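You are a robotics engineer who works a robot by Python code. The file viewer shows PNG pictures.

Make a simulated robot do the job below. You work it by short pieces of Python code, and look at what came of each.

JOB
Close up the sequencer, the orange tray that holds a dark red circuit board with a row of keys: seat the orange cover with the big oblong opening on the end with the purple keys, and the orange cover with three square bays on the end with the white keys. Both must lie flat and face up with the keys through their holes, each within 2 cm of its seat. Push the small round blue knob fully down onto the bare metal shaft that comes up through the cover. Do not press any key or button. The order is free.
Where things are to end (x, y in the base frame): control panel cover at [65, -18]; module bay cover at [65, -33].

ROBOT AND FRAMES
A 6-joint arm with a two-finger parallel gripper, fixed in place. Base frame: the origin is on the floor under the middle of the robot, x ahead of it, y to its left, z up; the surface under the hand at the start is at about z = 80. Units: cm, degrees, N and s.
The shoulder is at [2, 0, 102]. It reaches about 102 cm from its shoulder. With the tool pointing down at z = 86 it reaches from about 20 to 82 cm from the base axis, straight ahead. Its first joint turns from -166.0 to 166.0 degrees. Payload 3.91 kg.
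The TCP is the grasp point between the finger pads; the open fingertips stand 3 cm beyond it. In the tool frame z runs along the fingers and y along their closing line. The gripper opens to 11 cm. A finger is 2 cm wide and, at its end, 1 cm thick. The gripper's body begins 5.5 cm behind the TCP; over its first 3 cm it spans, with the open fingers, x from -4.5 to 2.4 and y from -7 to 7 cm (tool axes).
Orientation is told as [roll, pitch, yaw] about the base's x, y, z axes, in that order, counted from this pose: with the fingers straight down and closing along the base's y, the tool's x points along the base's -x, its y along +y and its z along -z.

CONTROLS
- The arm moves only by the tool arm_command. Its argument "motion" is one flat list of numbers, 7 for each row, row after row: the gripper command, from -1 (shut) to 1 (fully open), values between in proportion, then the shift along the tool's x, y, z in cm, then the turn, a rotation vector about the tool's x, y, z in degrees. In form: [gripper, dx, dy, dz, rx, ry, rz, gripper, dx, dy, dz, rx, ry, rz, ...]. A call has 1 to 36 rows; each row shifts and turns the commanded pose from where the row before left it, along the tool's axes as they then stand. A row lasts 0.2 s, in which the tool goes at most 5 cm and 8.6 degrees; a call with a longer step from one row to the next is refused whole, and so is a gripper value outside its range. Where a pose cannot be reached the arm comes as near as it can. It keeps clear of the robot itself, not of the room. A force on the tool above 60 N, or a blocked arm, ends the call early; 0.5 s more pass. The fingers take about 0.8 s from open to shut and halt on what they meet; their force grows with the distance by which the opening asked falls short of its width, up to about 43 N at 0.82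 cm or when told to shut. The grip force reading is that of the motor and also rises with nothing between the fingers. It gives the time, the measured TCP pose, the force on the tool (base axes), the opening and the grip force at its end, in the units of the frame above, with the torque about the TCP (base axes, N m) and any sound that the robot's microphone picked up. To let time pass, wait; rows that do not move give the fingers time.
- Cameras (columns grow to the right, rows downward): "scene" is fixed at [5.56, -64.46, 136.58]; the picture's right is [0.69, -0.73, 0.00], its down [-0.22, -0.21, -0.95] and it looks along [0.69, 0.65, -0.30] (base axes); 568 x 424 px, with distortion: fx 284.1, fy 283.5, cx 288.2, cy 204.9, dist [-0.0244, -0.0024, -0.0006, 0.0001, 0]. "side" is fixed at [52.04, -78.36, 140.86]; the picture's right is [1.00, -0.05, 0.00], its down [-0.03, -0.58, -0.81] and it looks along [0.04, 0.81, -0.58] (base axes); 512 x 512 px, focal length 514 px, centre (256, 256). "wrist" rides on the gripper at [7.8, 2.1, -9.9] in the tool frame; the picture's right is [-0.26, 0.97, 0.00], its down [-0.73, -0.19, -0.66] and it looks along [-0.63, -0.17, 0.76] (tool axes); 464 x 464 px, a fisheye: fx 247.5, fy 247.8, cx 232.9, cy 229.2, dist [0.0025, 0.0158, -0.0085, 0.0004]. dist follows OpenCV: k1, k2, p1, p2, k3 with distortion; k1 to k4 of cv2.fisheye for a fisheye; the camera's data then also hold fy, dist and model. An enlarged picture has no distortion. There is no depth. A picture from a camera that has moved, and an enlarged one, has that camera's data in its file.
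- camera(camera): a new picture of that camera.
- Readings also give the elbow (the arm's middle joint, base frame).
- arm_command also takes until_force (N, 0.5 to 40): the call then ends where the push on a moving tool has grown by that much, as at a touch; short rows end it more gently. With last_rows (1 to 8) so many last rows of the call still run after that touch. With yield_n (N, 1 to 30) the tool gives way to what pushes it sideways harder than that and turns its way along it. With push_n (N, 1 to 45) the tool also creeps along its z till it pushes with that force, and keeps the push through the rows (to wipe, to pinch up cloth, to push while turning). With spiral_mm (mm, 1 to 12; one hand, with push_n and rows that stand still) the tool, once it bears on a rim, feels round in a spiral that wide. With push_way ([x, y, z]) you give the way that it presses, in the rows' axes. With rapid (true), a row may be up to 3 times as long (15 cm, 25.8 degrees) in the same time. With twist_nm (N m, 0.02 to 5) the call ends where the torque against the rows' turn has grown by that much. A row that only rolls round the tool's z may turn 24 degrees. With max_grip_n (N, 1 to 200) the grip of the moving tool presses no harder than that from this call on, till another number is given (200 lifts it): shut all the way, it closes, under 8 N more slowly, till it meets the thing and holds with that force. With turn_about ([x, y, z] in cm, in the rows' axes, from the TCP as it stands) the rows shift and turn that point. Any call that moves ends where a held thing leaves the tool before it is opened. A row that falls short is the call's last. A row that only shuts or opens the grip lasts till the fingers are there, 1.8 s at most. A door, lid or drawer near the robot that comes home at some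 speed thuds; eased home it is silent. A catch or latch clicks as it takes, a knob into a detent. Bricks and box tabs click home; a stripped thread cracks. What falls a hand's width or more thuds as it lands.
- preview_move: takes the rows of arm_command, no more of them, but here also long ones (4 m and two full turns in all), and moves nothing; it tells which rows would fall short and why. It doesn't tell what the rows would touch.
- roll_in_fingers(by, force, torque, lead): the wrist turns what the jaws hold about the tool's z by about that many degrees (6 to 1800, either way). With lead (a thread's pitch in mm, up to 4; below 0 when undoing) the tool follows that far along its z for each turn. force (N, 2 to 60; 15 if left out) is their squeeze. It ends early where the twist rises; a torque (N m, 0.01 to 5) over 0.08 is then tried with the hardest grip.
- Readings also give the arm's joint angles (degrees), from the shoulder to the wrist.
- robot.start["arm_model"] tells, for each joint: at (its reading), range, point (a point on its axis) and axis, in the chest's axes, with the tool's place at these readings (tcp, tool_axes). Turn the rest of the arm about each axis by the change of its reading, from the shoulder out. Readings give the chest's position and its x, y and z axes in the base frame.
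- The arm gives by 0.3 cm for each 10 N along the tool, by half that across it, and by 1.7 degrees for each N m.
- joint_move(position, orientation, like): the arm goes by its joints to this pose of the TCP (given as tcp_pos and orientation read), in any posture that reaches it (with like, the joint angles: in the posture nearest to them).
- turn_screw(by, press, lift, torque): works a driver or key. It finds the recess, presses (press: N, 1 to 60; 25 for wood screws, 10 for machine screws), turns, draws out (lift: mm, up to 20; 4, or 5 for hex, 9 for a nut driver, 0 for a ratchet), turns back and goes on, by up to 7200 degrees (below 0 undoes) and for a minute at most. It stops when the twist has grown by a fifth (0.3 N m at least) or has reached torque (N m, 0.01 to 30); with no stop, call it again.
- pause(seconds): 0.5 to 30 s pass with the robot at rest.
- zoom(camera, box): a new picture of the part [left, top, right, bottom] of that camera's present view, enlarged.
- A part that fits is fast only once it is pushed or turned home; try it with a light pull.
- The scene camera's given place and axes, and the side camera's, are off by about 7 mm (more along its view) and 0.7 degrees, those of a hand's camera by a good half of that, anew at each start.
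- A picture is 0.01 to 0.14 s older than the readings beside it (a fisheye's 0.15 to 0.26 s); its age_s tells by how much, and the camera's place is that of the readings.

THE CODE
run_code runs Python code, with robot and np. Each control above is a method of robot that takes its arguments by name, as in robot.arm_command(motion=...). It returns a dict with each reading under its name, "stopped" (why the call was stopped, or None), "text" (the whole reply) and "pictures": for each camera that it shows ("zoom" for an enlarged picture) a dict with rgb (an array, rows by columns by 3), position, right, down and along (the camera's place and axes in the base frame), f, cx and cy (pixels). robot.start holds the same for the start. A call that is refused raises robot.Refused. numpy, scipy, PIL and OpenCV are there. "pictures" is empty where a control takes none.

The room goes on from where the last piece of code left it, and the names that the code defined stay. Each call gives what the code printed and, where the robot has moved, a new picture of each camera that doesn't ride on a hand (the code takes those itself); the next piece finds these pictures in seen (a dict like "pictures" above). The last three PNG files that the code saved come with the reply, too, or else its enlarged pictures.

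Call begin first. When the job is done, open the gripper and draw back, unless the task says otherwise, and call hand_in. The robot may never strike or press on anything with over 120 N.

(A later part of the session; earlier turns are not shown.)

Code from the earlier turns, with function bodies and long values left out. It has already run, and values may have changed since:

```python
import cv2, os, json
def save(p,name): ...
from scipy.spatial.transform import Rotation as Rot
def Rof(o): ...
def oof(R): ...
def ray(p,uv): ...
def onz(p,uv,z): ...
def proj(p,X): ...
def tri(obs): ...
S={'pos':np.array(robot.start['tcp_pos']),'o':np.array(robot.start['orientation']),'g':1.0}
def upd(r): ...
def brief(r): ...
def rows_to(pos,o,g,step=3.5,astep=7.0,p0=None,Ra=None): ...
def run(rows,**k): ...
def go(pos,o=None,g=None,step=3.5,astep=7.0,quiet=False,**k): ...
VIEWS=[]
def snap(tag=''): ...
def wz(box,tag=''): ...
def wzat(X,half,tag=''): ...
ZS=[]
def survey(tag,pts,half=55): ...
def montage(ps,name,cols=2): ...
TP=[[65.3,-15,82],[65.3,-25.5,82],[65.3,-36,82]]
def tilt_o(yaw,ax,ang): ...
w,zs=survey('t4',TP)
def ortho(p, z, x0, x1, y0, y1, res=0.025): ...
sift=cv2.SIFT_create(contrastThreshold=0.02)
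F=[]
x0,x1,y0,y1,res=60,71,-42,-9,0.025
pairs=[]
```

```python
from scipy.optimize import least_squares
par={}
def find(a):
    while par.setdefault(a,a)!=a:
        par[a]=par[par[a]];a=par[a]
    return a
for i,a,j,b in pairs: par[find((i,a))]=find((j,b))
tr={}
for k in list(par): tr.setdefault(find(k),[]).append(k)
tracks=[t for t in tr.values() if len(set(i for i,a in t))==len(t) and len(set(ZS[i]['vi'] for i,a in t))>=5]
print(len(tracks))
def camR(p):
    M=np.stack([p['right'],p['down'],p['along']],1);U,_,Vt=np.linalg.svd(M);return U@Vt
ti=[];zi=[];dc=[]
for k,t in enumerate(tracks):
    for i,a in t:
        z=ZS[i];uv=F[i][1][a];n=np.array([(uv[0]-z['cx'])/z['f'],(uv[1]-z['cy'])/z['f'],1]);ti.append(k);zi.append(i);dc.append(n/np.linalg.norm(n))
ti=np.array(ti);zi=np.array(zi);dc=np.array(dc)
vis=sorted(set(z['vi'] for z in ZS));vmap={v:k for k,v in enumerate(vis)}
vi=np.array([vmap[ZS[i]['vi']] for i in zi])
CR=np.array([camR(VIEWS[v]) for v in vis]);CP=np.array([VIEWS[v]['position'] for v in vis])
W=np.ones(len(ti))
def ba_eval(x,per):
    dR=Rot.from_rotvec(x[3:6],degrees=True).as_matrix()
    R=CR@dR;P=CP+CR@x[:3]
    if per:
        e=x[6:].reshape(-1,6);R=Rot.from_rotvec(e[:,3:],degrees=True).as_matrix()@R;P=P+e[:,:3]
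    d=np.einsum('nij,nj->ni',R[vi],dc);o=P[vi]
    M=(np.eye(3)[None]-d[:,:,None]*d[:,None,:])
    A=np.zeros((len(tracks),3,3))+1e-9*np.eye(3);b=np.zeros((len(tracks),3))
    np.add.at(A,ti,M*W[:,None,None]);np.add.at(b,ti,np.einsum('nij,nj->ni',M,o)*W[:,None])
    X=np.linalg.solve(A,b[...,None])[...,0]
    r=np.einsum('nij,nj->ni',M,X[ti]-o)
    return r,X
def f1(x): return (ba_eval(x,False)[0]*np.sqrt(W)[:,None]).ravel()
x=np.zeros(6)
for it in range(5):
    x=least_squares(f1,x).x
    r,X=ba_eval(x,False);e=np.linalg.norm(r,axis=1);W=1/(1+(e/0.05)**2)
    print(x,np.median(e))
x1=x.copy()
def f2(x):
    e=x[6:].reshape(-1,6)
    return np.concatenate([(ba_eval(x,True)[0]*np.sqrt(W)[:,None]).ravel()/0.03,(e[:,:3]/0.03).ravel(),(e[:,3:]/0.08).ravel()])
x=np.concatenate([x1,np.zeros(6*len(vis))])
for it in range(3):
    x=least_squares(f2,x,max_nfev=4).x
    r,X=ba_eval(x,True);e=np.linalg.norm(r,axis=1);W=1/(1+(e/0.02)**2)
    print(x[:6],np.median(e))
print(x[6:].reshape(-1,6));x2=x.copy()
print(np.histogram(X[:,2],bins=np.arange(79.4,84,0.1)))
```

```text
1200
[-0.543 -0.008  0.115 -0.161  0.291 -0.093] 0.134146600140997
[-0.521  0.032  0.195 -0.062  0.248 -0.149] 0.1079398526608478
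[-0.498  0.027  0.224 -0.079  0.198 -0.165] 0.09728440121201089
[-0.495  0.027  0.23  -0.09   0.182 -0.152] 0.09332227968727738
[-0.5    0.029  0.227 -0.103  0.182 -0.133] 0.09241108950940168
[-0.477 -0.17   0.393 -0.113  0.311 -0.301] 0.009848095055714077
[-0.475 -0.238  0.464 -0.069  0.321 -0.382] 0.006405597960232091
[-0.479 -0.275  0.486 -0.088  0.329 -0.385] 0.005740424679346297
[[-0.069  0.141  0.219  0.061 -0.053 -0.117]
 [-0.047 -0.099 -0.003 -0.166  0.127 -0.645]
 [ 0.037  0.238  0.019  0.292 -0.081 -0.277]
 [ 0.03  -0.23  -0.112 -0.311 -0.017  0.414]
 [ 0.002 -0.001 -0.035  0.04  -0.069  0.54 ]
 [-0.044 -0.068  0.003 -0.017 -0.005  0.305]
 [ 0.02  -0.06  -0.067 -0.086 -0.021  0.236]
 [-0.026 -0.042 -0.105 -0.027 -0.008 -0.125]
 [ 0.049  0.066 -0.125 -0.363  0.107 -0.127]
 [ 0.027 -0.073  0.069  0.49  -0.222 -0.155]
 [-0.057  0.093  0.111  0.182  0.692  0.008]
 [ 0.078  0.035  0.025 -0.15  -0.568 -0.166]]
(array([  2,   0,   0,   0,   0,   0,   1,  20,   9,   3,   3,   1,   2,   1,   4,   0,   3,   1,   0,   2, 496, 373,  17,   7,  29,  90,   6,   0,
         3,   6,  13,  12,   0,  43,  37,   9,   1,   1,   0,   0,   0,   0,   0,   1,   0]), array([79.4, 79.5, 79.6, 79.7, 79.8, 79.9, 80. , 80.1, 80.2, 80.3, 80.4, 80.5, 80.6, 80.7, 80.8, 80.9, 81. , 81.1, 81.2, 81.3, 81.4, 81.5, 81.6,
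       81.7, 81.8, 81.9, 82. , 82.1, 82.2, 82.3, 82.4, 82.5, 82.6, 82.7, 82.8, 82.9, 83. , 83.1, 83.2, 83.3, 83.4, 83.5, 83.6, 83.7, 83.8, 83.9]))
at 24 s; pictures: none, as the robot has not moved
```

```python
for v in vis:
    p=VIEWS[v];R=Rof(p['o'])
    zz=[z for z in ZS if z['vi']==v]
    print(p['tag'],p['tcp'],p['o'],R.T@(p['position']-p['tcp']),Rot.from_matrix(R.T@camR(p)).as_rotvec(degrees=True),[np.round(np.linalg.norm(z['position']-p['position']),3) for z in zz],[np.round(np.degrees(Rot.from_matrix(camR(z).T@camR(p)).magnitude()),3) for z in zz])
for k in range(3):
    r=robot.pause(seconds=0.5);brief(r);print(r['joint angles'])
```

```text
tray0 [ 66.16 -22.    97.98] [ 0.1  0.  -0.1] [ 7.894  2.023 -9.696] [-28.662 -37.289  99.858] [np.float64(0.0), np.float64(0.0), np.float64(0.0)] [np.float64(0.0), np.float64(0.0), np.float64(0.0)]
tray90 [ 67.35 -15.99  96.  ] [-0.2 -0.2 90.5] [ 7.767  2.154 -9.885] [-28.699 -37.378  99.829] [np.float64(0.0), np.float64(0.0), np.float64(0.0)] [np.float64(0.0), np.float64(0.0), np.float64(0.0)]
tray90b [ 67.34 -28.99  95.12] [ 0.1 -0.1 89.9] [ 7.897  2.123 -9.72 ] [-28.733 -37.244  99.813] [np.float64(0.0), np.float64(0.0), np.float64(0.0)] [np.float64(0.0), np.float64(0.0), np.float64(0.0)]
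tray45 [ 67.36 -22.11  94.  ] [-0.4  0.4 45.1] [ 7.788  2.108 -9.971] [-28.698 -37.314  99.907] [np.float64(0.0), np.float64(0.0), np.float64(0.0)] [np.float64(0.0), np.float64(0.0), np.float64(0.0)]
tray0b [ 74.04 -24.92  95.09] [ 0.1  0.  -0.2] [ 7.887  1.969 -9.727] [-28.596 -37.403  99.87 ] [np.float64(0.0), np.float64(0.0), np.float64(0.0)] [np.float64(0.0), np.float64(0.0), np.float64(0.0)]
tray-45 [ 66.11 -30.04  94.81] [  0.3   0.3 -45.1] [ 7.855  2.011 -9.879] [-28.592 -37.398  99.857] [np.float64(0.0), np.float64(0.0), np.float64(0.0)] [np.float64(0.0), np.float64(0.0), np.float64(0.0)]
tray-90a [ 63.26 -36.04  94.95] [  0.   -0.2 -89.5] [ 7.789  1.868 -9.957] [-28.675 -37.342 100.088] [np.float64(0.0), np.float64(0.0), np.float64(0.0)] [np.float64(0.0), np.float64(0.0), np.float64(0.0)]
tray-90b [ 63.18 -19.84  95.17] [  0.1  -0.4 -90.2] [ 7.598  2.041 -9.95 ] [-28.674 -37.261  99.924] [np.float64(0.0), np.float64(0.0), np.float64(0.0)] [np.float64(0.0), np.float64(0.0), np.float64(0.0)]
t1 [ 63.97 -25.22  95.88] [  0.   30.3 -90.1] [ 7.91   1.817 -9.902] [-28.714 -37.215  99.836] [np.float64(0.0), np.float64(0.0), np.float64(0.0)] [np.float64(0.0), np.float64(0.0), np.float64(0.0)]
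t2 [ 62.01 -23.9   95.93] [-25.1   0.1 -90.2] [ 7.825  1.987 -9.838] [-28.804 -37.219  99.829] [np.float64(0.0), np.float64(0.0), np.float64(0.0)] [np.float64(0.0), np.float64(0.0), np.float64(0.0)]
t3 [ 66.05 -24.04  96.08] [ 25.    0.1 -89.7] [ 7.879  2.023 -9.755] [-28.772 -37.421  99.77 ] [np.float64(0.0), np.float64(0.0), np.float64(0.0)] [np.float64(0.0), np.float64(0.0), np.float64(0.0)]
t4 [ 63.17 -23.98  96.04] [  0.3   0.  -90.2] [ 7.796  1.894 -9.81 ] [-28.606 -37.297  99.782] [np.float64(0.0), np.float64(0.0), np.float64(0.0)] [np.float64(0.0), np.float64(0.0), np.float64(0.0)]
t 24.8 pos [63.2, -23.97, 96.03] o [0.3, 0.0, -90.2] F [0.2, -0.1, -0.7] T [-0.03, -0.03, 0.04] w 10.99 gf 0.0 stop None
[21.4, 47.4, 0.0, 62.1, 0.2, 70.2, 68.6]
t 25.3 pos [63.22, -23.94, 96.03] o [-0.2, -0.3, -90.1] F [0.6, -0.2, -0.1] T [-0.01, -0.03, 0.01] w 10.99 gf 0.0 stop None
[21.3, 47.5, 0.0, 61.9, -0.3, 70.5, 69.0]
t 25.8 pos [63.21, -23.95, 96.03] o [-0.2, -0.3, -90.1] F [0.1, -0.5, 0.6] T [0.0, -0.01, 0.01] w 10.99 gf 0.0 stop None
[21.3, 47.5, 0.0, 61.9, -0.3, 70.5, 68.9]
at 26 s; pictures: scene, side
```

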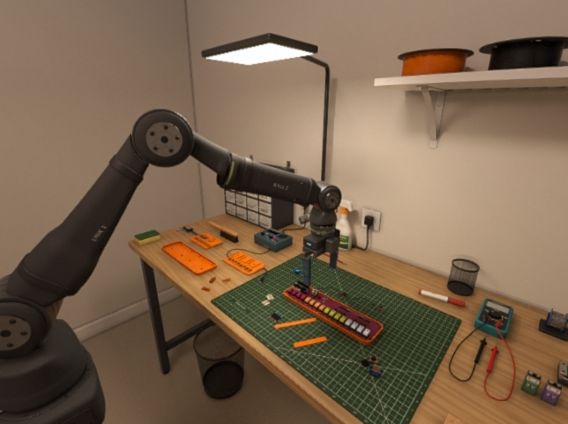

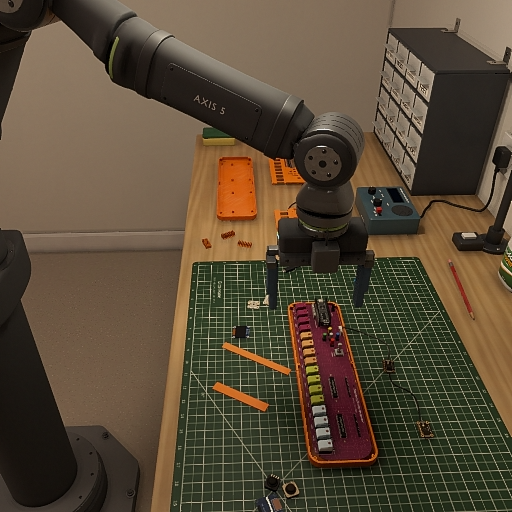

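```python
old=ZS[-2]
new=wz(old['box'])
def shift(a,b):
    ga=cv2.cvtColor(a['rgb'].astype(np.uint8),cv2.COLOR_RGB2GRAY).astype(np.float32);gb=cv2.cvtColor(b['rgb'].astype(np.uint8),cv2.COLOR_RGB2GRAY).astype(np.float32)
    return cv2.phaseCorrelate(ga,gb,cv2.createHanningWindow(ga.shape[::-1],cv2.CV_32F))
print(shift(old,new),old['f'],old['position'],new['position'],np.degrees(Rot.from_matrix(camR(old).T@camR(new)).as_rotvec()))
prev=new
for k in range(4):
    r=run([[1,0.5,0,0,0,0,0],[1,-0.5,0,0,0,0,0]]);brief(r)
    n1=wz(old['box'])
    r=robot.pause(seconds=0.6);brief(r)
    n2=wz(old['box'])
    print('  ',shift(new,n1)[0],shift(new,n2)[0],n1['position'],n2['position'],np.degrees(Rot.from_matrix(camR(new).T@camR(n2)).as_rotvec()))
```

```text
((10.347867378129962, -2.719449179744771), 0.8851560142305163) 856.3 [ 65.04 -16.19 105.86] [ 65.18 -16.18 105.8 ] [-0.41  -0.047 -0.143]
t 26.5 pos [63.19, -23.84, 95.94] o [-0.2, -0.3, -90.1] F [-0.8, 0.0, -1.2] T [-0.02, -0.02, 0.0] w 10.99 gf 0.1 stop None
t 27.1 pos [63.21, -23.82, 95.93] o [-0.2, -0.3, -90.1] F [0.4, 0.2, 0.1] T [0.02, 0.01, -0.02] w 10.99 gf 0.1 stop None
   (2.590309437750733, 13.610010134581017) (3.116906856544574, 1.3669981972054188) [ 65.03 -15.97 105.94] [ 65.04 -15.95 105.94] [ 0.043 -0.127  0.06 ]
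t 28.0 pos [63.22, -24.07, 95.82] o [-0.1, -0.3, -90.1] F [-0.6, 0.1, -0.2] T [0.01, 0.02, -0.02] w 10.99 gf 0.0 stop None
t 28.6 pos [63.22, -24.05, 95.81] o [-0.2, -0.3, -90.1] F [0.7, -0.2, 0.5] T [-0.02, 0.0, 0.01] w 10.99 gf 0.1 stop None
   (1.1000797899054362, 1.9893387071270752) (0.3081536587293954, 1.1488045039285169) [ 65.29 -16.1  105.75] [ 65.3  -16.08 105.74] [ 0.094 -0.168 -0.009]
t 29.3 pos [63.19, -23.89, 96.04] o [-0.2, -0.3, -90.1] F [0.3, 0.1, 0.8] T [-0.03, -0.01, -0.01] w 10.99 gf 0.2 stop None
t 29.9 pos [63.18, -23.88, 96.03] o [-0.2, -0.3, -90.1] F [0.7, 0.5, 0.5] T [-0.01, -0.02, -0.01] w 10.99 gf 0.0 stop None
   (2.9443997212352144, 6.1319373855021695) (-1.2261610437356865, 3.024074637583226) [ 65.37 -16.04 105.74] [ 65.36 -16.03 105.73] [-0.056 -0.153  0.04 ]
t 30.8 pos [63.1, -23.89, 95.89] o [-0.2, -0.3, -90.1] F [0.3, -0.1, -0.1] T [-0.02, 0.0, -0.02] w 10.99 gf 0.0 stop None
t 31.4 pos [63.09, -23.89, 95.88] o [-0.2, -0.3, -90.1] F [-0.4, 0.2, 0.2] T [0.02, 0.0, -0.02] w 10.99 gf 0.0 stop None
   (2.1216576416751707, 2.960742051499551) (1.2235237760161226, 2.1075713593456555) [ 65.27 -16.05 105.71] [ 65.27 -16.05 105.7 ] [-0.004 -0.079  0.003]
at 31 s; pictures: scene, side, 092_zoom.png, 094_zoom.png, 096_zoom.png
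```

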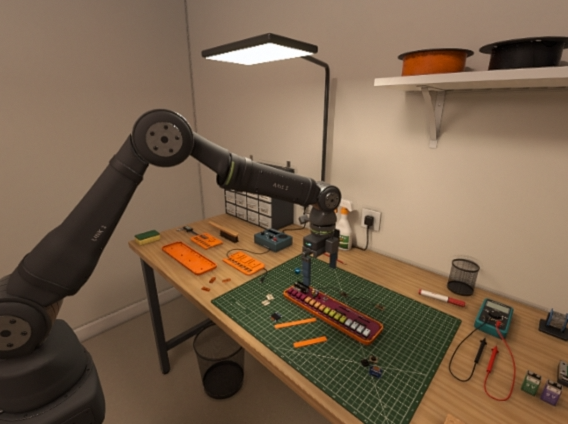

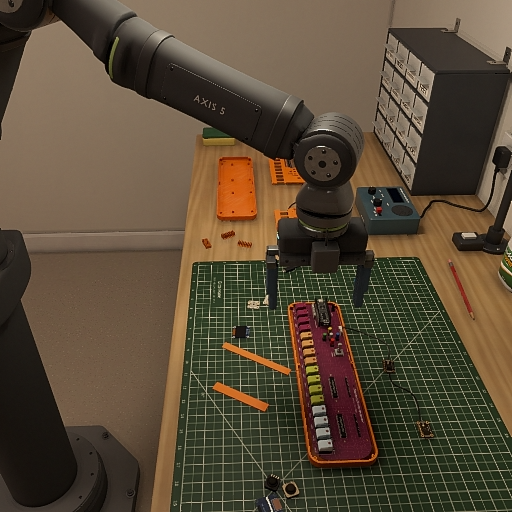

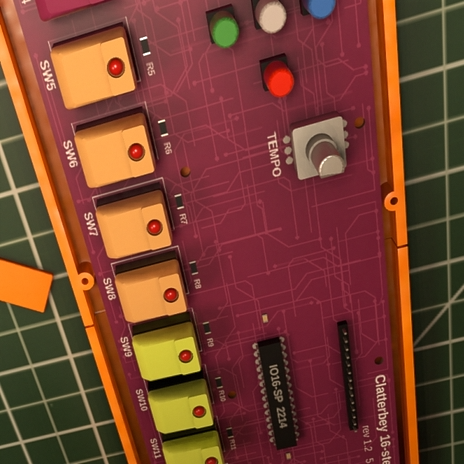

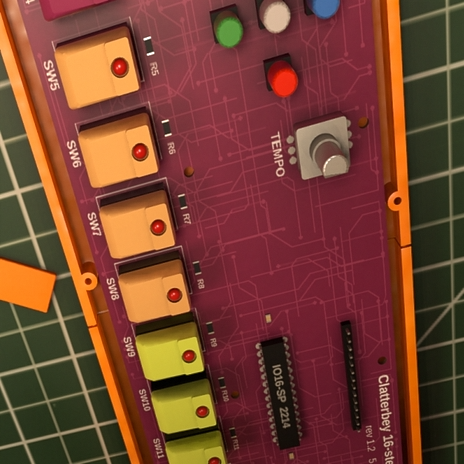

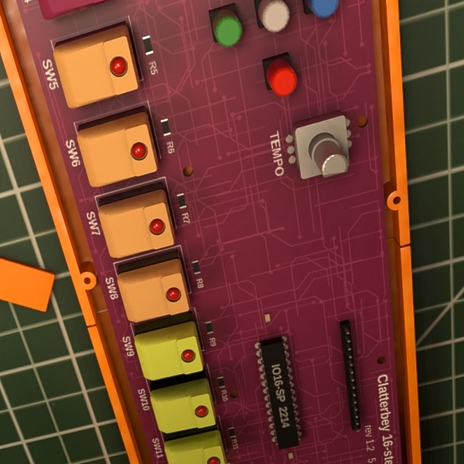

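```python
C={'pos':np.array([63.18,-23.93,95.93]),'R':Rof([-0.2,-0.3,-90.1])}
def go(pos,o=None,g=None,step=3.5,astep=7.0,quiet=False,settle=0.9,R=None,**k):
    if g is not None:S['g']=g
    if R is None: R=C['R'] if o is None else Rof(o)
    r=run(rows_to(pos,oof(R),S['g'],step,astep,C['pos'],C['R']),**k)
    st=r['stopped'];txt=r['text']
    if settle: r=upd(robot.pause(seconds=settle))
    if st:
        print('STOPPED',txt);C['pos']=S['pos'].copy();C['R']=Rof(S['o'])
    else:
        C['pos']=np.array(pos,float);C['R']=R
    r['stopped']=st
    if not quiet or st: brief(r)
    return r
def snap(tag=''):
    r=robot.camera(camera='wrist');p=dict(r['pictures']['wrist'])
    p['tcp']=S['pos'].copy();p['o']=S['o'].copy();p['tag']=tag;p['cmd']=C['pos'].copy();p['cmdR']=C['R'].copy();p['settled']=True
    VIEWS.append(p);return p
nZ0=len(ZS)
for pos,o in [([63.2,-24,96],[0,0,-90]),([64,-25,96],tilt_o(-90,1,25)),([66,-24,96],tilt_o(-90,0,-20)),([63.2,-33,92],[0,0,-90]),([63.2,-18,92],[0,0,-90]),([66,-28,94],[0,0,-45]),([70,-25,94],[0,0,0]),([67.4,-22,94],[0,0,45]),([67.4,-26,94],[0,0,90]),([67.4,-14,94],[0,0,90])]:
    go(pos,o);survey('s',TP)
```

```text
t 32.7 pos [63.28, -23.93, 95.89] o [0.3, 0.0, -90.2] F [-0.4, 0.1, -0.6] T [-0.02, 0.01, 0.04] w 10.99 gf 0.1 stop None
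t 35.0 pos [63.93, -24.93, 96.01] o [0.6, 25.0, -89.9] F [-0.5, -0.3, 0.2] T [-0.02, 0.0, 0.0] w 10.99 gf 0.1 stop None
t 37.4 pos [65.94, -23.9, 96.03] o [20.4, 0.3, -90.2] F [0.1, -0.3, 0.7] T [-0.02, 0.04, -0.01] w 10.99 gf 0.1 stop None
t 39.3 pos [63.23, -33.06, 92.05] o [0.3, 0.0, -90.1] F [0.0, -0.5, 0.2] T [0.0, 0.0, -0.02] w 10.99 gf 0.1 stop None
t 41.5 pos [63.13, -18.02, 92.12] o [0.3, -0.1, -90.2] F [-0.7, 0.2, -0.6] T [-0.01, 0.02, -0.01] w 10.99 gf 0.0 stop None
t 44.2 pos [66.19, -28.01, 94.04] o [0.3, -0.1, -45.3] F [0.3, -0.5, 0.7] T [-0.01, -0.02, 0.01] w 10.99 gf 0.0 stop None
t 46.9 pos [69.99, -24.94, 93.93] o [0.2, -0.3, 0.0] F [0.2, 0.0, 0.6] T [-0.02, -0.03, 0.0] w 10.99 gf 0.1 stop None
t 49.5 pos [67.19, -22.07, 94.02] o [0.2, -0.4, 44.9] F [0.1, 0.3, 0.0] T [-0.01, -0.01, 0.04] w 10.99 gf 0.0 stop None
t 52.2 pos [67.27, -25.99, 94.04] o [-0.4, -0.3, 90.0] F [0.0, -0.3, 0.3] T [0.01, -0.04, 0.03] w 10.99 gf 0.0 stop None
t 54.2 pos [67.31, -14.06, 94.04] o [-0.4, -0.3, 90.0] F [0.8, -0.1, 0.3] T [-0.02, 0.0, -0.03] w 10.99 gf 0.1 stop None
at 54 s; pictures: scene, side, 155_zoom.png, 156_zoom.png, 157_zoom.png
```

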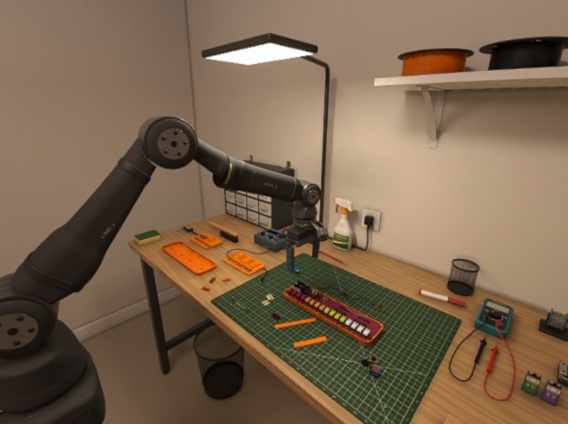

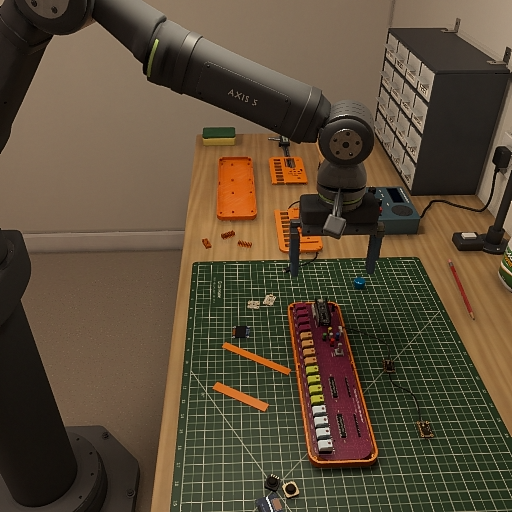

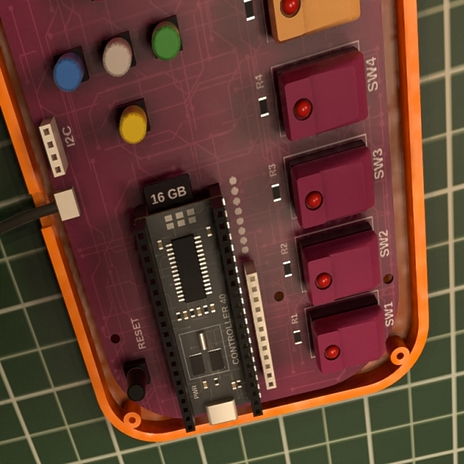

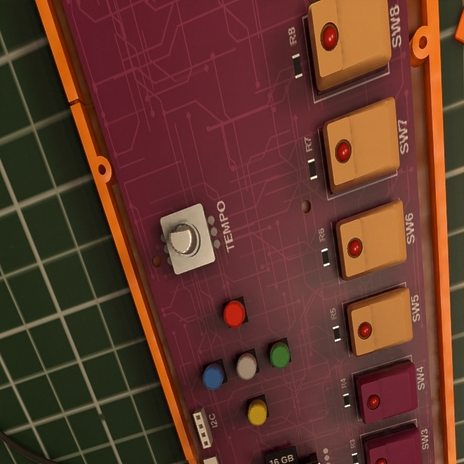

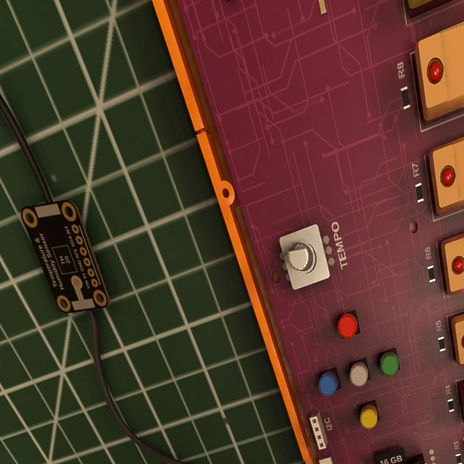

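```python
def feats(z,zh,box,res=0.025):
    x0,x1,y0,y1=box
    im,m=ortho(z,zh,x0,x1,y0,y1,res)
    m=cv2.erode(m.astype(np.uint8),np.ones((15,15),np.uint8))
    g=cv2.cvtColor(im,cv2.COLOR_RGB2GRAY)
    kp=sift.detect(g,m);u={}
    for k in kp:
        k.angle=0;u[(round(k.pt[0],1),round(k.pt[1],1))]=k
    if len(u)<2: return (np.zeros((0,3)),np.zeros((0,2)),np.zeros((0,128),np.float32),np.zeros(0))
    kp,d=sift.compute(g,list(u.values()))
    P=np.array([[x0+k.pt[0]*res,y1-k.pt[1]*res,zh] for k in kp])
    return (P,proj(z,P),d,np.array([k.size for k in kp]))
def match(Fi,Fj,maxd=1.0):
    Pi,ui,di,si=Fi;Pj,uj,dj,sj=Fj
    if len(Pi)<2 or len(Pj)<2:return []
    D=np.linalg.norm(Pi[:,None,:2]-Pj[None,:,:2],axis=2)
    dd=np.sqrt(np.maximum((di**2).sum(1)[:,None]+(dj**2).sum(1)[None]-2*di@dj.T,0))
    dd[D>maxd]=1e4
    b=dd.argmin(1);bb=dd.argmin(0);s=np.partition(dd,1,axis=1)
    ok=(bb[b]==np.arange(len(Pi)))&(s[:,0]<220)&(s[:,0]<0.65*s[:,1])&(si<14)
    return [(a,b[a]) for a in np.nonzero(ok)[0]]
def corr(p,x):
    q=dict(p);R=camR(p);q['position']=np.array(p['position'])+R@x[:3];R=R@Rot.from_rotvec(x[3:6],degrees=True).as_matrix()
    q['right'],q['down'],q['along']=R.T;return q
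ZT=ZS[nZ0:]
FT=[feats(corr(z,x2),81.45,(59,72,-43,-8)) for z in ZT]
par={}
for i in range(len(ZT)):
    for j in range(i+1,len(ZT)):
        if ZT[i]['vi']==ZT[j]['vi']:continue
        for a,b in match(FT[i],FT[j],0.8): par[find((i,a))]=find((j,b))
tr={}
for k in list(par): tr.setdefault(find(k),[]).append(k)
tracks=[t for t in tr.values() if len(set(i for i,a in t))==len(t) and len(set(ZT[i]['vi'] for i,a in t))>=4]
print(len(tracks))
ti=[];zi=[];dc=[]
for k,t in enumerate(tracks):
    for i,a in t:
        z=ZT[i];uv=FT[i][1][a];n=np.array([(uv[0]-z['cx'])/z['f'],(uv[1]-z['cy'])/z['f'],1]);ti.append(k);zi.append(i);dc.append(n/np.linalg.norm(n))
ti=np.array(ti);zi=np.array(zi);dc=np.array(dc)
vis=sorted(set(z['vi'] for z in ZT));vmap={v:k for k,v in enumerate(vis)}
vi=np.array([vmap[ZT[i]['vi']] for i in zi])
# nominal mount
RCT=Rot.from_matrix([Rof(VIEWS[v]['o']).T@camR(VIEWS[v]) for v in vis]).mean().as_matrix()
PCT=np.mean([Rof(VIEWS[v]['o']).T@(VIEWS[v]['position']-VIEWS[v]['tcp']) for v in vis],0);print(PCT)
PCT=np.array([7.8,2.07,-9.87])
def bestpose(p):
    R=Rot.from_matrix([camR(p),camR(p),Rof(p['o'])@RCT]).mean().as_matrix()
    Rt=R@RCT.T
    P=0.3*p['position']+0.4*(p['tcp']+Rt@PCT)+0.3*(p['cmd']+Rt@PCT)
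    return P,R
bp=[bestpose(VIEWS[v]) for v in vis]
CP=np.array([b[0] for b in bp]);CR=np.array([b[1] for b in bp])
W=np.ones(len(ti))
def f2(x):
    e=x[6:].reshape(-1,6)
    return np.concatenate([(ba_eval(x,True)[0]*np.sqrt(W)[:,None]).ravel()/0.02,(e[:,:3]/0.05).ravel(),(e[:,3:]/0.08).ravel()])
x=np.concatenate([x2[:6],np.zeros(6*len(vis))])
for it in range(5):
    r,X=ba_eval(x,True);e=np.linalg.norm(r,axis=1);W=1/(1+(e/[0.1,0.03,0.02,0.015,0.015][it])**2)**2
    x=least_squares(f2,x,max_nfev=5).x
    print(x[:6],np.median(e))
print(x[6:].reshape(-1,6));x3=x.copy()
r,X=ba_eval(x,True);e=np.linalg.norm(r,axis=1)
h=np.histogram(X[:,2],bins=np.arange(79.4,84,0.05));print([(round(b,2),int(c)) for b,c in zip(h[1],h[0]) if c>5])
```

```text
1461
[ 7.877  1.991 -9.885]
[-0.386 -0.45   0.937 -0.075 -0.04  -0.074] 0.06946369296206753
[-0.413 -0.47   0.812 -0.077 -0.075 -0.029] 0.0045367929624553095
[-0.418 -0.473  0.793 -0.076 -0.079 -0.022] 0.004104742681254844
[-0.421 -0.475  0.782 -0.076 -0.081 -0.018] 0.0039675054164897295
[-0.421 -0.475  0.782 -0.075 -0.081 -0.017] 0.0038156813398690943
[[ 0.    -0.011  0.041 -0.01  -0.039  0.03 ]
 [ 0.007  0.019 -0.029 -0.025  0.017  0.09 ]
 [-0.005 -0.047 -0.053  0.017  0.001 -0.034]
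 [-0.001  0.032  0.022 -0.015  0.019 -0.055]
 [ 0.021 -0.023  0.004  0.041  0.011 -0.014]
 [-0.038  0.044 -0.051  0.023 -0.    -0.062]
 [-0.003 -0.005  0.082  0.009 -0.034 -0.   ]
 [ 0.039  0.005  0.043 -0.004 -0.034  0.045]
 [-0.023  0.01  -0.049  0.025  0.025  0.035]
 [ 0.003 -0.024 -0.009 -0.07   0.022 -0.015]]
[(np.float64(80.25), 18), (np.float64(80.3), 69), (np.float64(81.5), 6), (np.float64(81.55), 30), (np.float64(81.6), 842), (np.float64(81.65), 75), (np.float64(81.7), 28), (np.float64(81.75), 7), (np.float64(81.8), 6), (np.float64(81.95), 18), (np.float64(82.0), 110), (np.float64(82.05), 8), (np.float64(82.15), 6), (np.float64(82.35), 8), (np.float64(82.45), 6), (np.float64(82.5), 16), (np.float64(82.55), 14), (np.float64(82.8), 31), (np.float64(82.85), 34), (np.float64(82.9), 7), (np.float64(82.95), 8), (np.float64(83.0), 22), (np.float64(83.05), 26)]
at 54 s; pictures: none, as the robot has not moved
```

```python
HE=x3[:6].copy()
def setpose(p,P,R):
    q=dict(p);q['position']=np.array(P);q['right'],q['down'],q['along']=R.T;return q
VP={}
dRhe=Rot.from_rotvec(HE[3:],degrees=True).as_matrix()
for k,v in enumerate(vis):
    e_=x3[6:].reshape(-1,6)[k]
    VP[v]=(CP[k]+CR[k]@HE[:3]+e_[:3],Rot.from_rotvec(e_[3:],degrees=True).as_matrix()@CR[k]@dRhe)
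ZTc=[setpose(z,*VP[z['vi']]) for z in ZT]
PC=PCT+RCT@HE[:3];RC=RCT@dRhe;print('cam in tool',PC)
# tray feature model
good=np.zeros(len(tracks));np.add.at(good,ti,(e<0.02)*1.0)
TM=[(X[k],[FT[i][2][a] for i,a in t]) for k,t in enumerate(tracks) if good[k]>=4 and good[k]>=0.8*len(t)]
print(len(TM))
def medortho(zs,zh,box,res=0.025):
    st=[]
    for z in zs:
        im,m=ortho(z,zh,*box,res);a=im.astype(np.float32);a[~m]=np.nan;st.append(a)
    import warnings
    with warnings.catch_warnings():
        warnings.simplefilter('ignore');M=np.nanmedian(np.array(st),0)
    return np.nan_to_num(M).astype(np.uint8)
def grid(im,box,res,step=1.0,col=(0,255,255)):
    im=im.copy();x0,x1,y0,y1=box
    for x in np.arange(np.ceil(x0/step)*step,x1,step):
        u=int(round((x-x0)/res));cv2.line(im,(u,0),(u,8),col,1);cv2.putText(im,'%g'%round(x,2),(u-8,20),0,0.35,col,1)
    for y in np.arange(np.ceil(y0/step)*step,y1,step):
        v=int(round((y1-y)/res));cv2.line(im,(0,v),(8,v),col,1);cv2.putText(im,'%g'%round(y,2),(10,v+4),0,0.35,col,1)
    return im
box=(59.5,71,-42.5,-9.5)
ims=[grid(medortho(ZTc,zh,box,0.03),box,0.03) for zh in (81.62,82.0,83.0)]
montage(ims,'a.png',3)
```

```text
cam in tool [ 7.759  1.624 -8.968]
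1266
at 54 s; pictures: a.png
```

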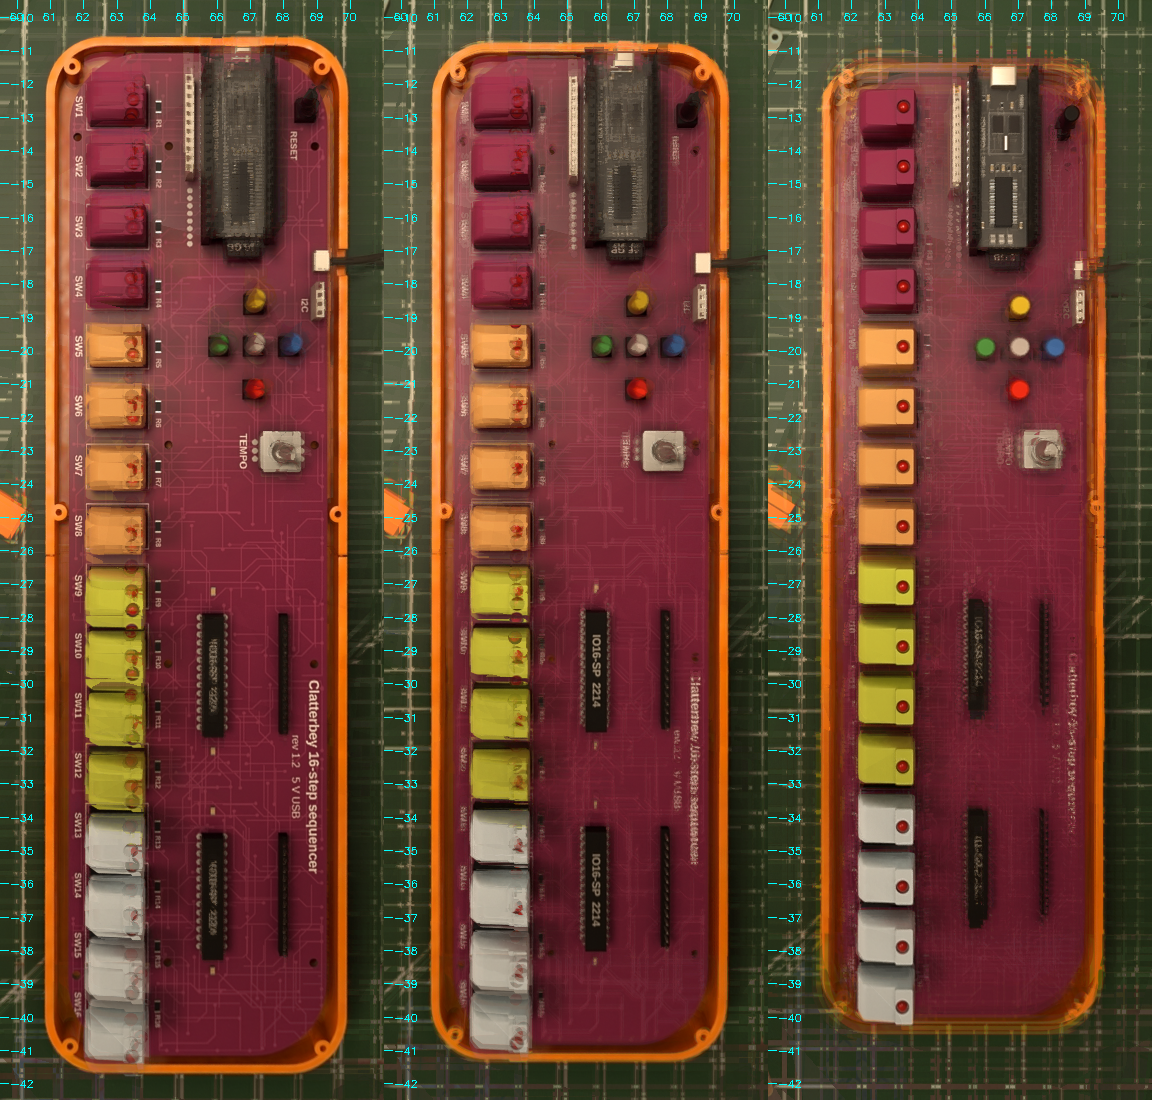

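```python
def focus(zs,xy,half,zr,res=0.02):
    box=(xy[0]-half,xy[0]+half,xy[1]-half,xy[1]+half);sc=[]
    use=[z for z in zs if all(ortho(z,zh,*box,0.1)[1].all() for zh in (zr[0],zr[-1]))]
    for zh in zr:
        st=[]
        for z in use:
            a=ortho(z,zh,*box,res)[0].astype(np.float32);a=a-a.mean((0,1));a/=a.std()+1e-6;st.append(a)
        st=np.array(st);sc.append(np.abs(st-np.median(st,0)).mean())
    zb=zr[int(np.argmin(sc))]
    return zb,use,min(sc)
def tile(zs,xy,zh,half=0.75,res=0.006,lab=''):
    box=(xy[0]-half,xy[0]+half,xy[1]-half,xy[1]+half)
    im=medortho(zs,zh,box,res);im=grid(im,box,res,0.5)
    cv2.putText(im,'%s z=%.2f'%(lab,zh),(5,im.shape[0]-6),0,0.45,(255,255,255),1);return im
pts={'bossA':(61.7,-11.6,.35,81,82.4),'bossB':(69.1,-11.6,.35,81,82.4),'bossC':(61.3,-24.85,.35,81,82.4),'bossD':(69.6,-24.9,.35,81,82.4),'bossE':(61.65,-40.7,.35,81,82.4),'bossF':(69.1,-40.7,.35,81,82.4),
'yel':(67.05,-18.65,.33,82.4,83.8),'grey':(67.05,-19.9,.33,82.4,83.8),'red':(67.05,-21.15,.33,82.4,83.8),'reset':(68.6,-12.9,.33,82.4,83.8),'shaft':(67.85,-23.0,.35,83,84.8),'led1':(63.55,-12.7,.25,82.5,83.6),'led8':(63.55,-25.3,.25,82.5,83.6),'led16':(63.55,-39.7,.25,82.5,83.6),'conn':(69.1,-17.4,.35,81.6,82.8),'hdr':(65.7,-13,.3,82.5,84.2)}
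ims=[]
for k,(x_,y_,h_,a_,b_) in pts.items():
    zb,use,s=focus(ZTc,(x_,y_),h_,np.arange(a_,b_,0.04));print(k,round(zb,2),len(use),round(s,2))
    ims.append(tile(use,(x_,y_),zb,lab=k))
montage(ims,'a.png',4)
```

```text
bossA 81.72 8 0.25
bossB 81.72 7 0.21
bossC 81.72 11 0.24
bossD 81.72 11 0.16
bossE 81.68 7 0.36
bossF 81.72 8 0.23
yel 82.96 11 0.17
grey 82.96 11 0.16
red 82.96 13 0.22
reset 82.96 9 0.37
shaft 83.8 12 0.37
led1 83.06 8 0.29
led8 83.06 12 0.14
led16 83.1 8 0.32
conn 81.92 9 0.12
hdr 82.82 8 0.31
at 54 s; pictures: a.png
```

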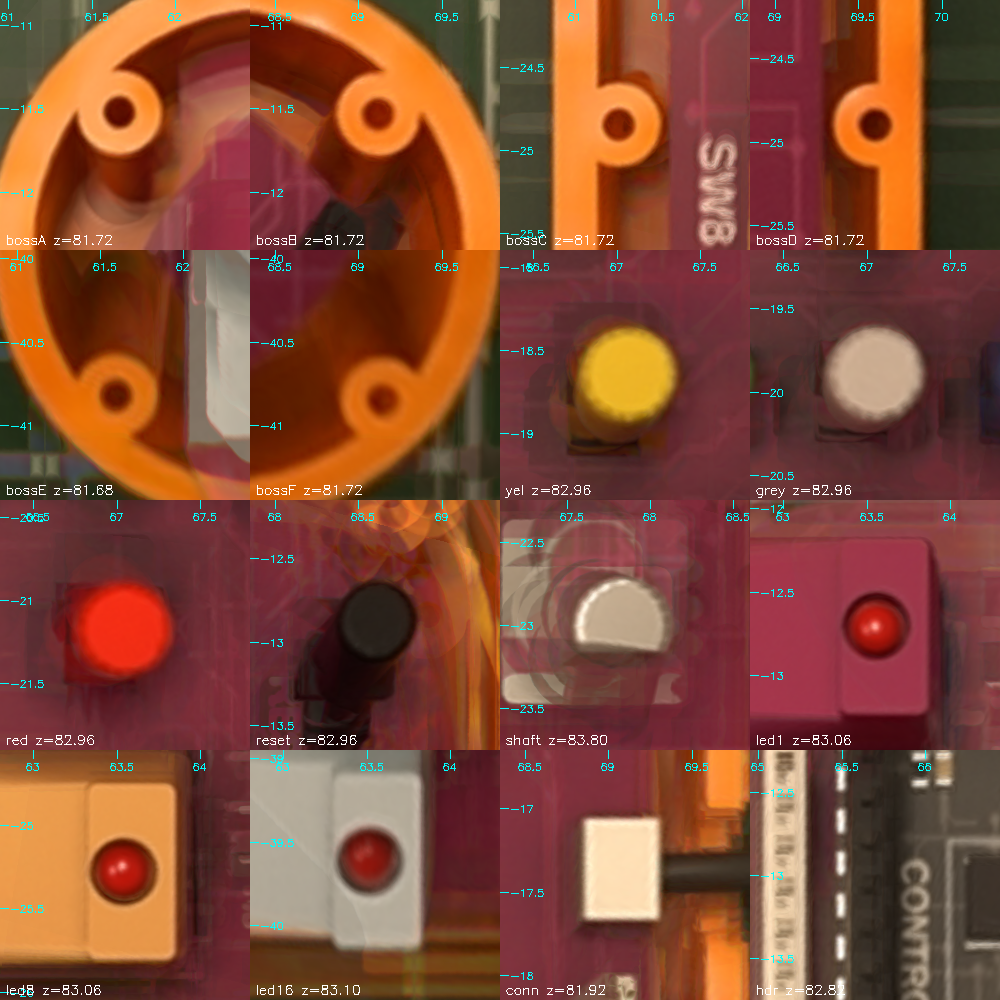

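```python
def campose(p):
    P,R=bestpose(p);return P+R@HE[:3],R@dRhe
def snapc(tag=''):
    p=snap(tag);P,R=campose(p);VP[len(VIEWS)-1]=(P,R);return setpose(p,P,R)
def wzc(X,half):
    v=len(VIEWS)-1;w=setpose(VIEWS[v],*VP[v]);u,vv=proj(w,X)[0]
    u=np.clip(u,half,464-half);vv=np.clip(vv,half,464-half)
    z=wz([round(u-half),round(vv-half),round(u+half),round(vv+half)]);z['vi']=v
    return setpose(z,*VP[v])
KN=np.array([75,-4.7,81.3])
ZK=[];ZB=[];ZC=[]
BP=[[65.5,10.5,81],[65.5,19,81]];CPt=[[66,39,81],[66,46.5,81]]
go([77,0,91],[0,0,90]);w=snapc();ZK.append(wzc(KN,39))
go([67.5,10,92],[0,0,90]);w=snapc();ZK.append(wzc(KN,39));ZB+=[wzc(X_,55) for X_ in BP]
go([67.5,20,92],[0,0,90]);w=snapc();ZB+=[wzc(X_,60) for X_ in BP]
go([70,15,94],[0,0,0]);w=snapc();ZB+=[wzc(X_,55) for X_ in BP]
go([63.5,18,93],[0,0,-90]);w=snapc();ZB+=[wzc(X_,55) for X_ in BP]
go([63.5,8,93],[0,0,-90]);w=snapc();ZB+=[wzc(X_,60) for X_ in BP];ZK.append(wzc(KN,39))
montage(ZK,'a.png',3);montage(ZB,'b.png',4)
```

```text
t 56.5 pos [77.18, -0.02, 91.23] o [-0.4, -0.3, 90.2] F [0.2, -0.4, 0.1] T [-0.01, 0.04, 0.01] w 10.99 gf 0.0 stop None
t 58.7 pos [67.49, 10.08, 92.04] o [-0.4, -0.4, 90.1] F [-0.3, -0.6, -0.5] T [0.03, 0.0, -0.04] w 10.99 gf 0.1 stop None
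t 60.6 pos [67.6, 20.02, 92.11] o [-0.4, -0.4, 90.1] F [0.2, -0.2, -0.2] T [-0.02, -0.01, 0.01] w 10.99 gf 0.1 stop None
t 64.4 pos [69.98, 14.9, 94.07] o [0.2, -0.3, 0.0] F [0.5, 0.6, -1.0] T [0.0, 0.0, -0.02] w 10.99 gf 0.0 stop None
t 68.3 pos [63.38, 17.89, 93.02] o [0.1, 0.2, -89.7] F [1.3, 0.8, 0.2] T [-0.03, -0.01, -0.04] w 10.99 gf 0.0 stop None
t 70.3 pos [63.48, 8.07, 93.14] o [0.5, 0.1, -89.7] F [-1.0, 0.5, 0.1] T [0.01, -0.01, -0.02] w 10.99 gf 0.0 stop None
at 70 s; pictures: scene, side, a.png, b.png
```

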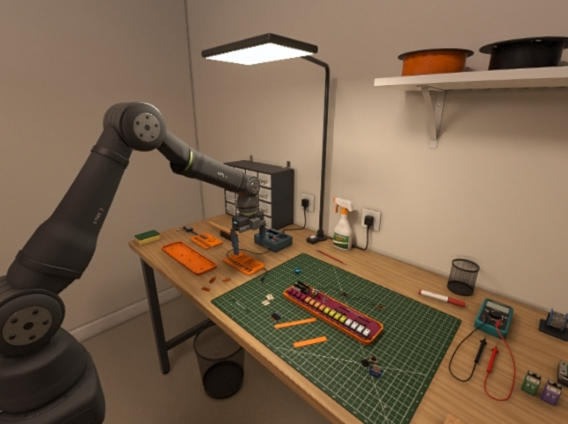

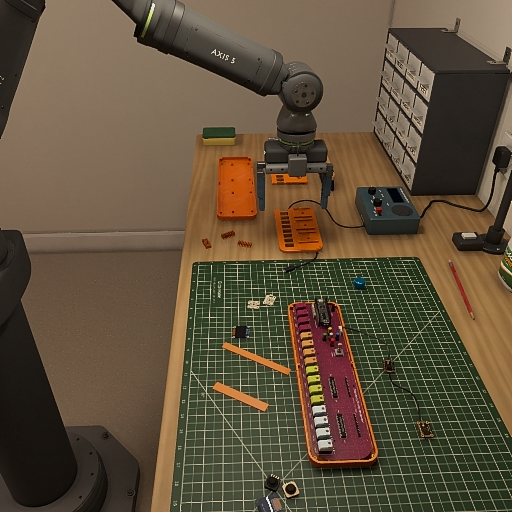

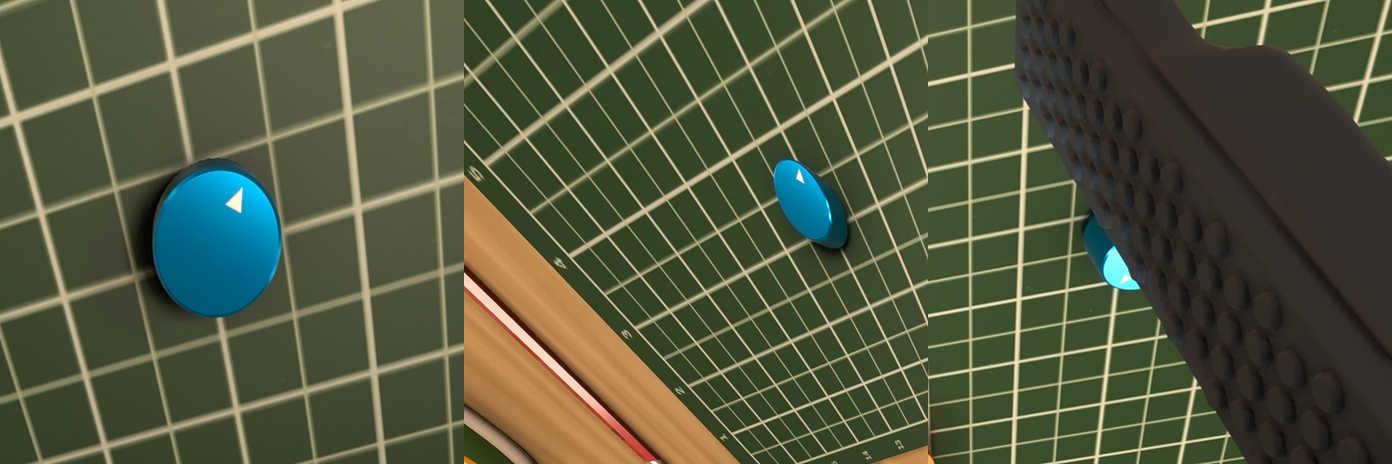

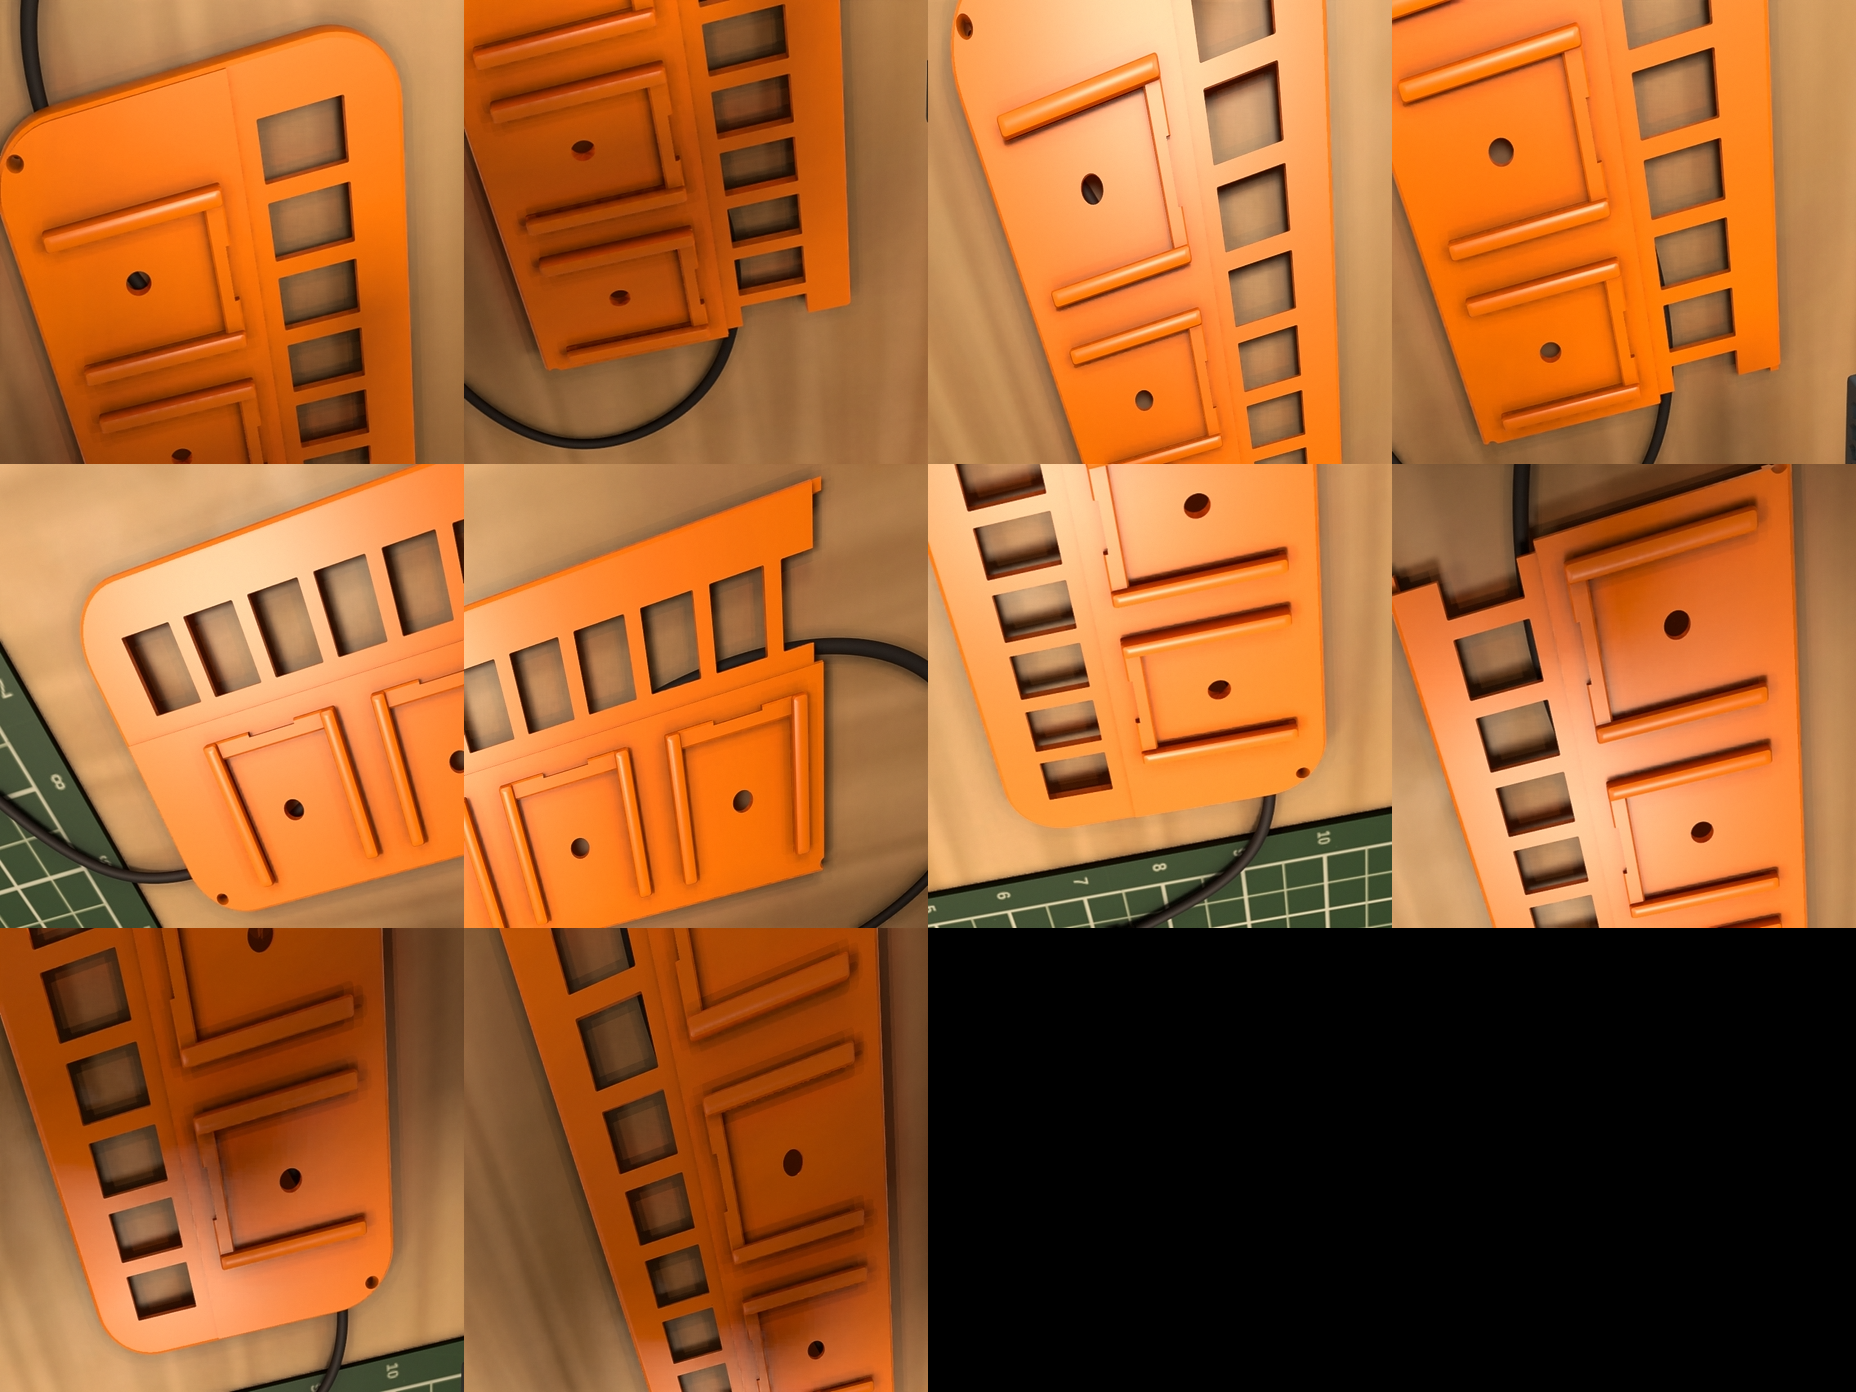

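```python
def preview(poses):
    rows=[];p0=C['pos'];Ra=C['R']
    for pos,o in poses:
        rows+=rows_to(pos,o,1,100,100,p0,Ra);p0=np.array(pos,float);Ra=Rof(o)
    print(robot.preview_move(motion=[float(v) for r in rows for v in r])['text'])
preview([([64,33,93],[0,0,-90]),([64,42,93],[0,0,-90]),([66,43,83.2],[0,0,-90]),([68,43,94],[0,0,0]),([67,45,93],[0,0,90])])
go([64,33,93],[0,0,-90]);w=snapc();ZC+=[wzc(X_,60) for X_ in CPt]
go([64,42,93],[0,0,-90]);w=snapc();ZC+=[wzc(X_,55) for X_ in CPt]
go([68,41,94],[0,0,0]);w=snapc();ZC+=[wzc(X_,55) for X_ in CPt]
montage(ZC,'b.png',3)
```

```text
every row is in reach
t 73.2 pos [63.97, 32.92, 93.1] o [0.4, 0.1, -89.8] F [-0.1, -0.7, 0.4] T [-0.01, 0.03, -0.01] w 10.99 gf 0.0 stop None
t 75.1 pos [63.82, 41.98, 93.08] o [0.4, 0.0, -89.8] F [-0.1, -0.3, 0.3] T [0.0, 0.01, 0.0] w 10.99 gf 0.0 stop None
t 78.9 pos [67.82, 41.02, 94.19] o [0.4, -0.4, 0.1] F [0.3, -1.0, 0.2] T [-0.02, -0.02, 0.04] w 10.99 gf 0.0 stop None
at 79 s; pictures: scene, side, b.png
```

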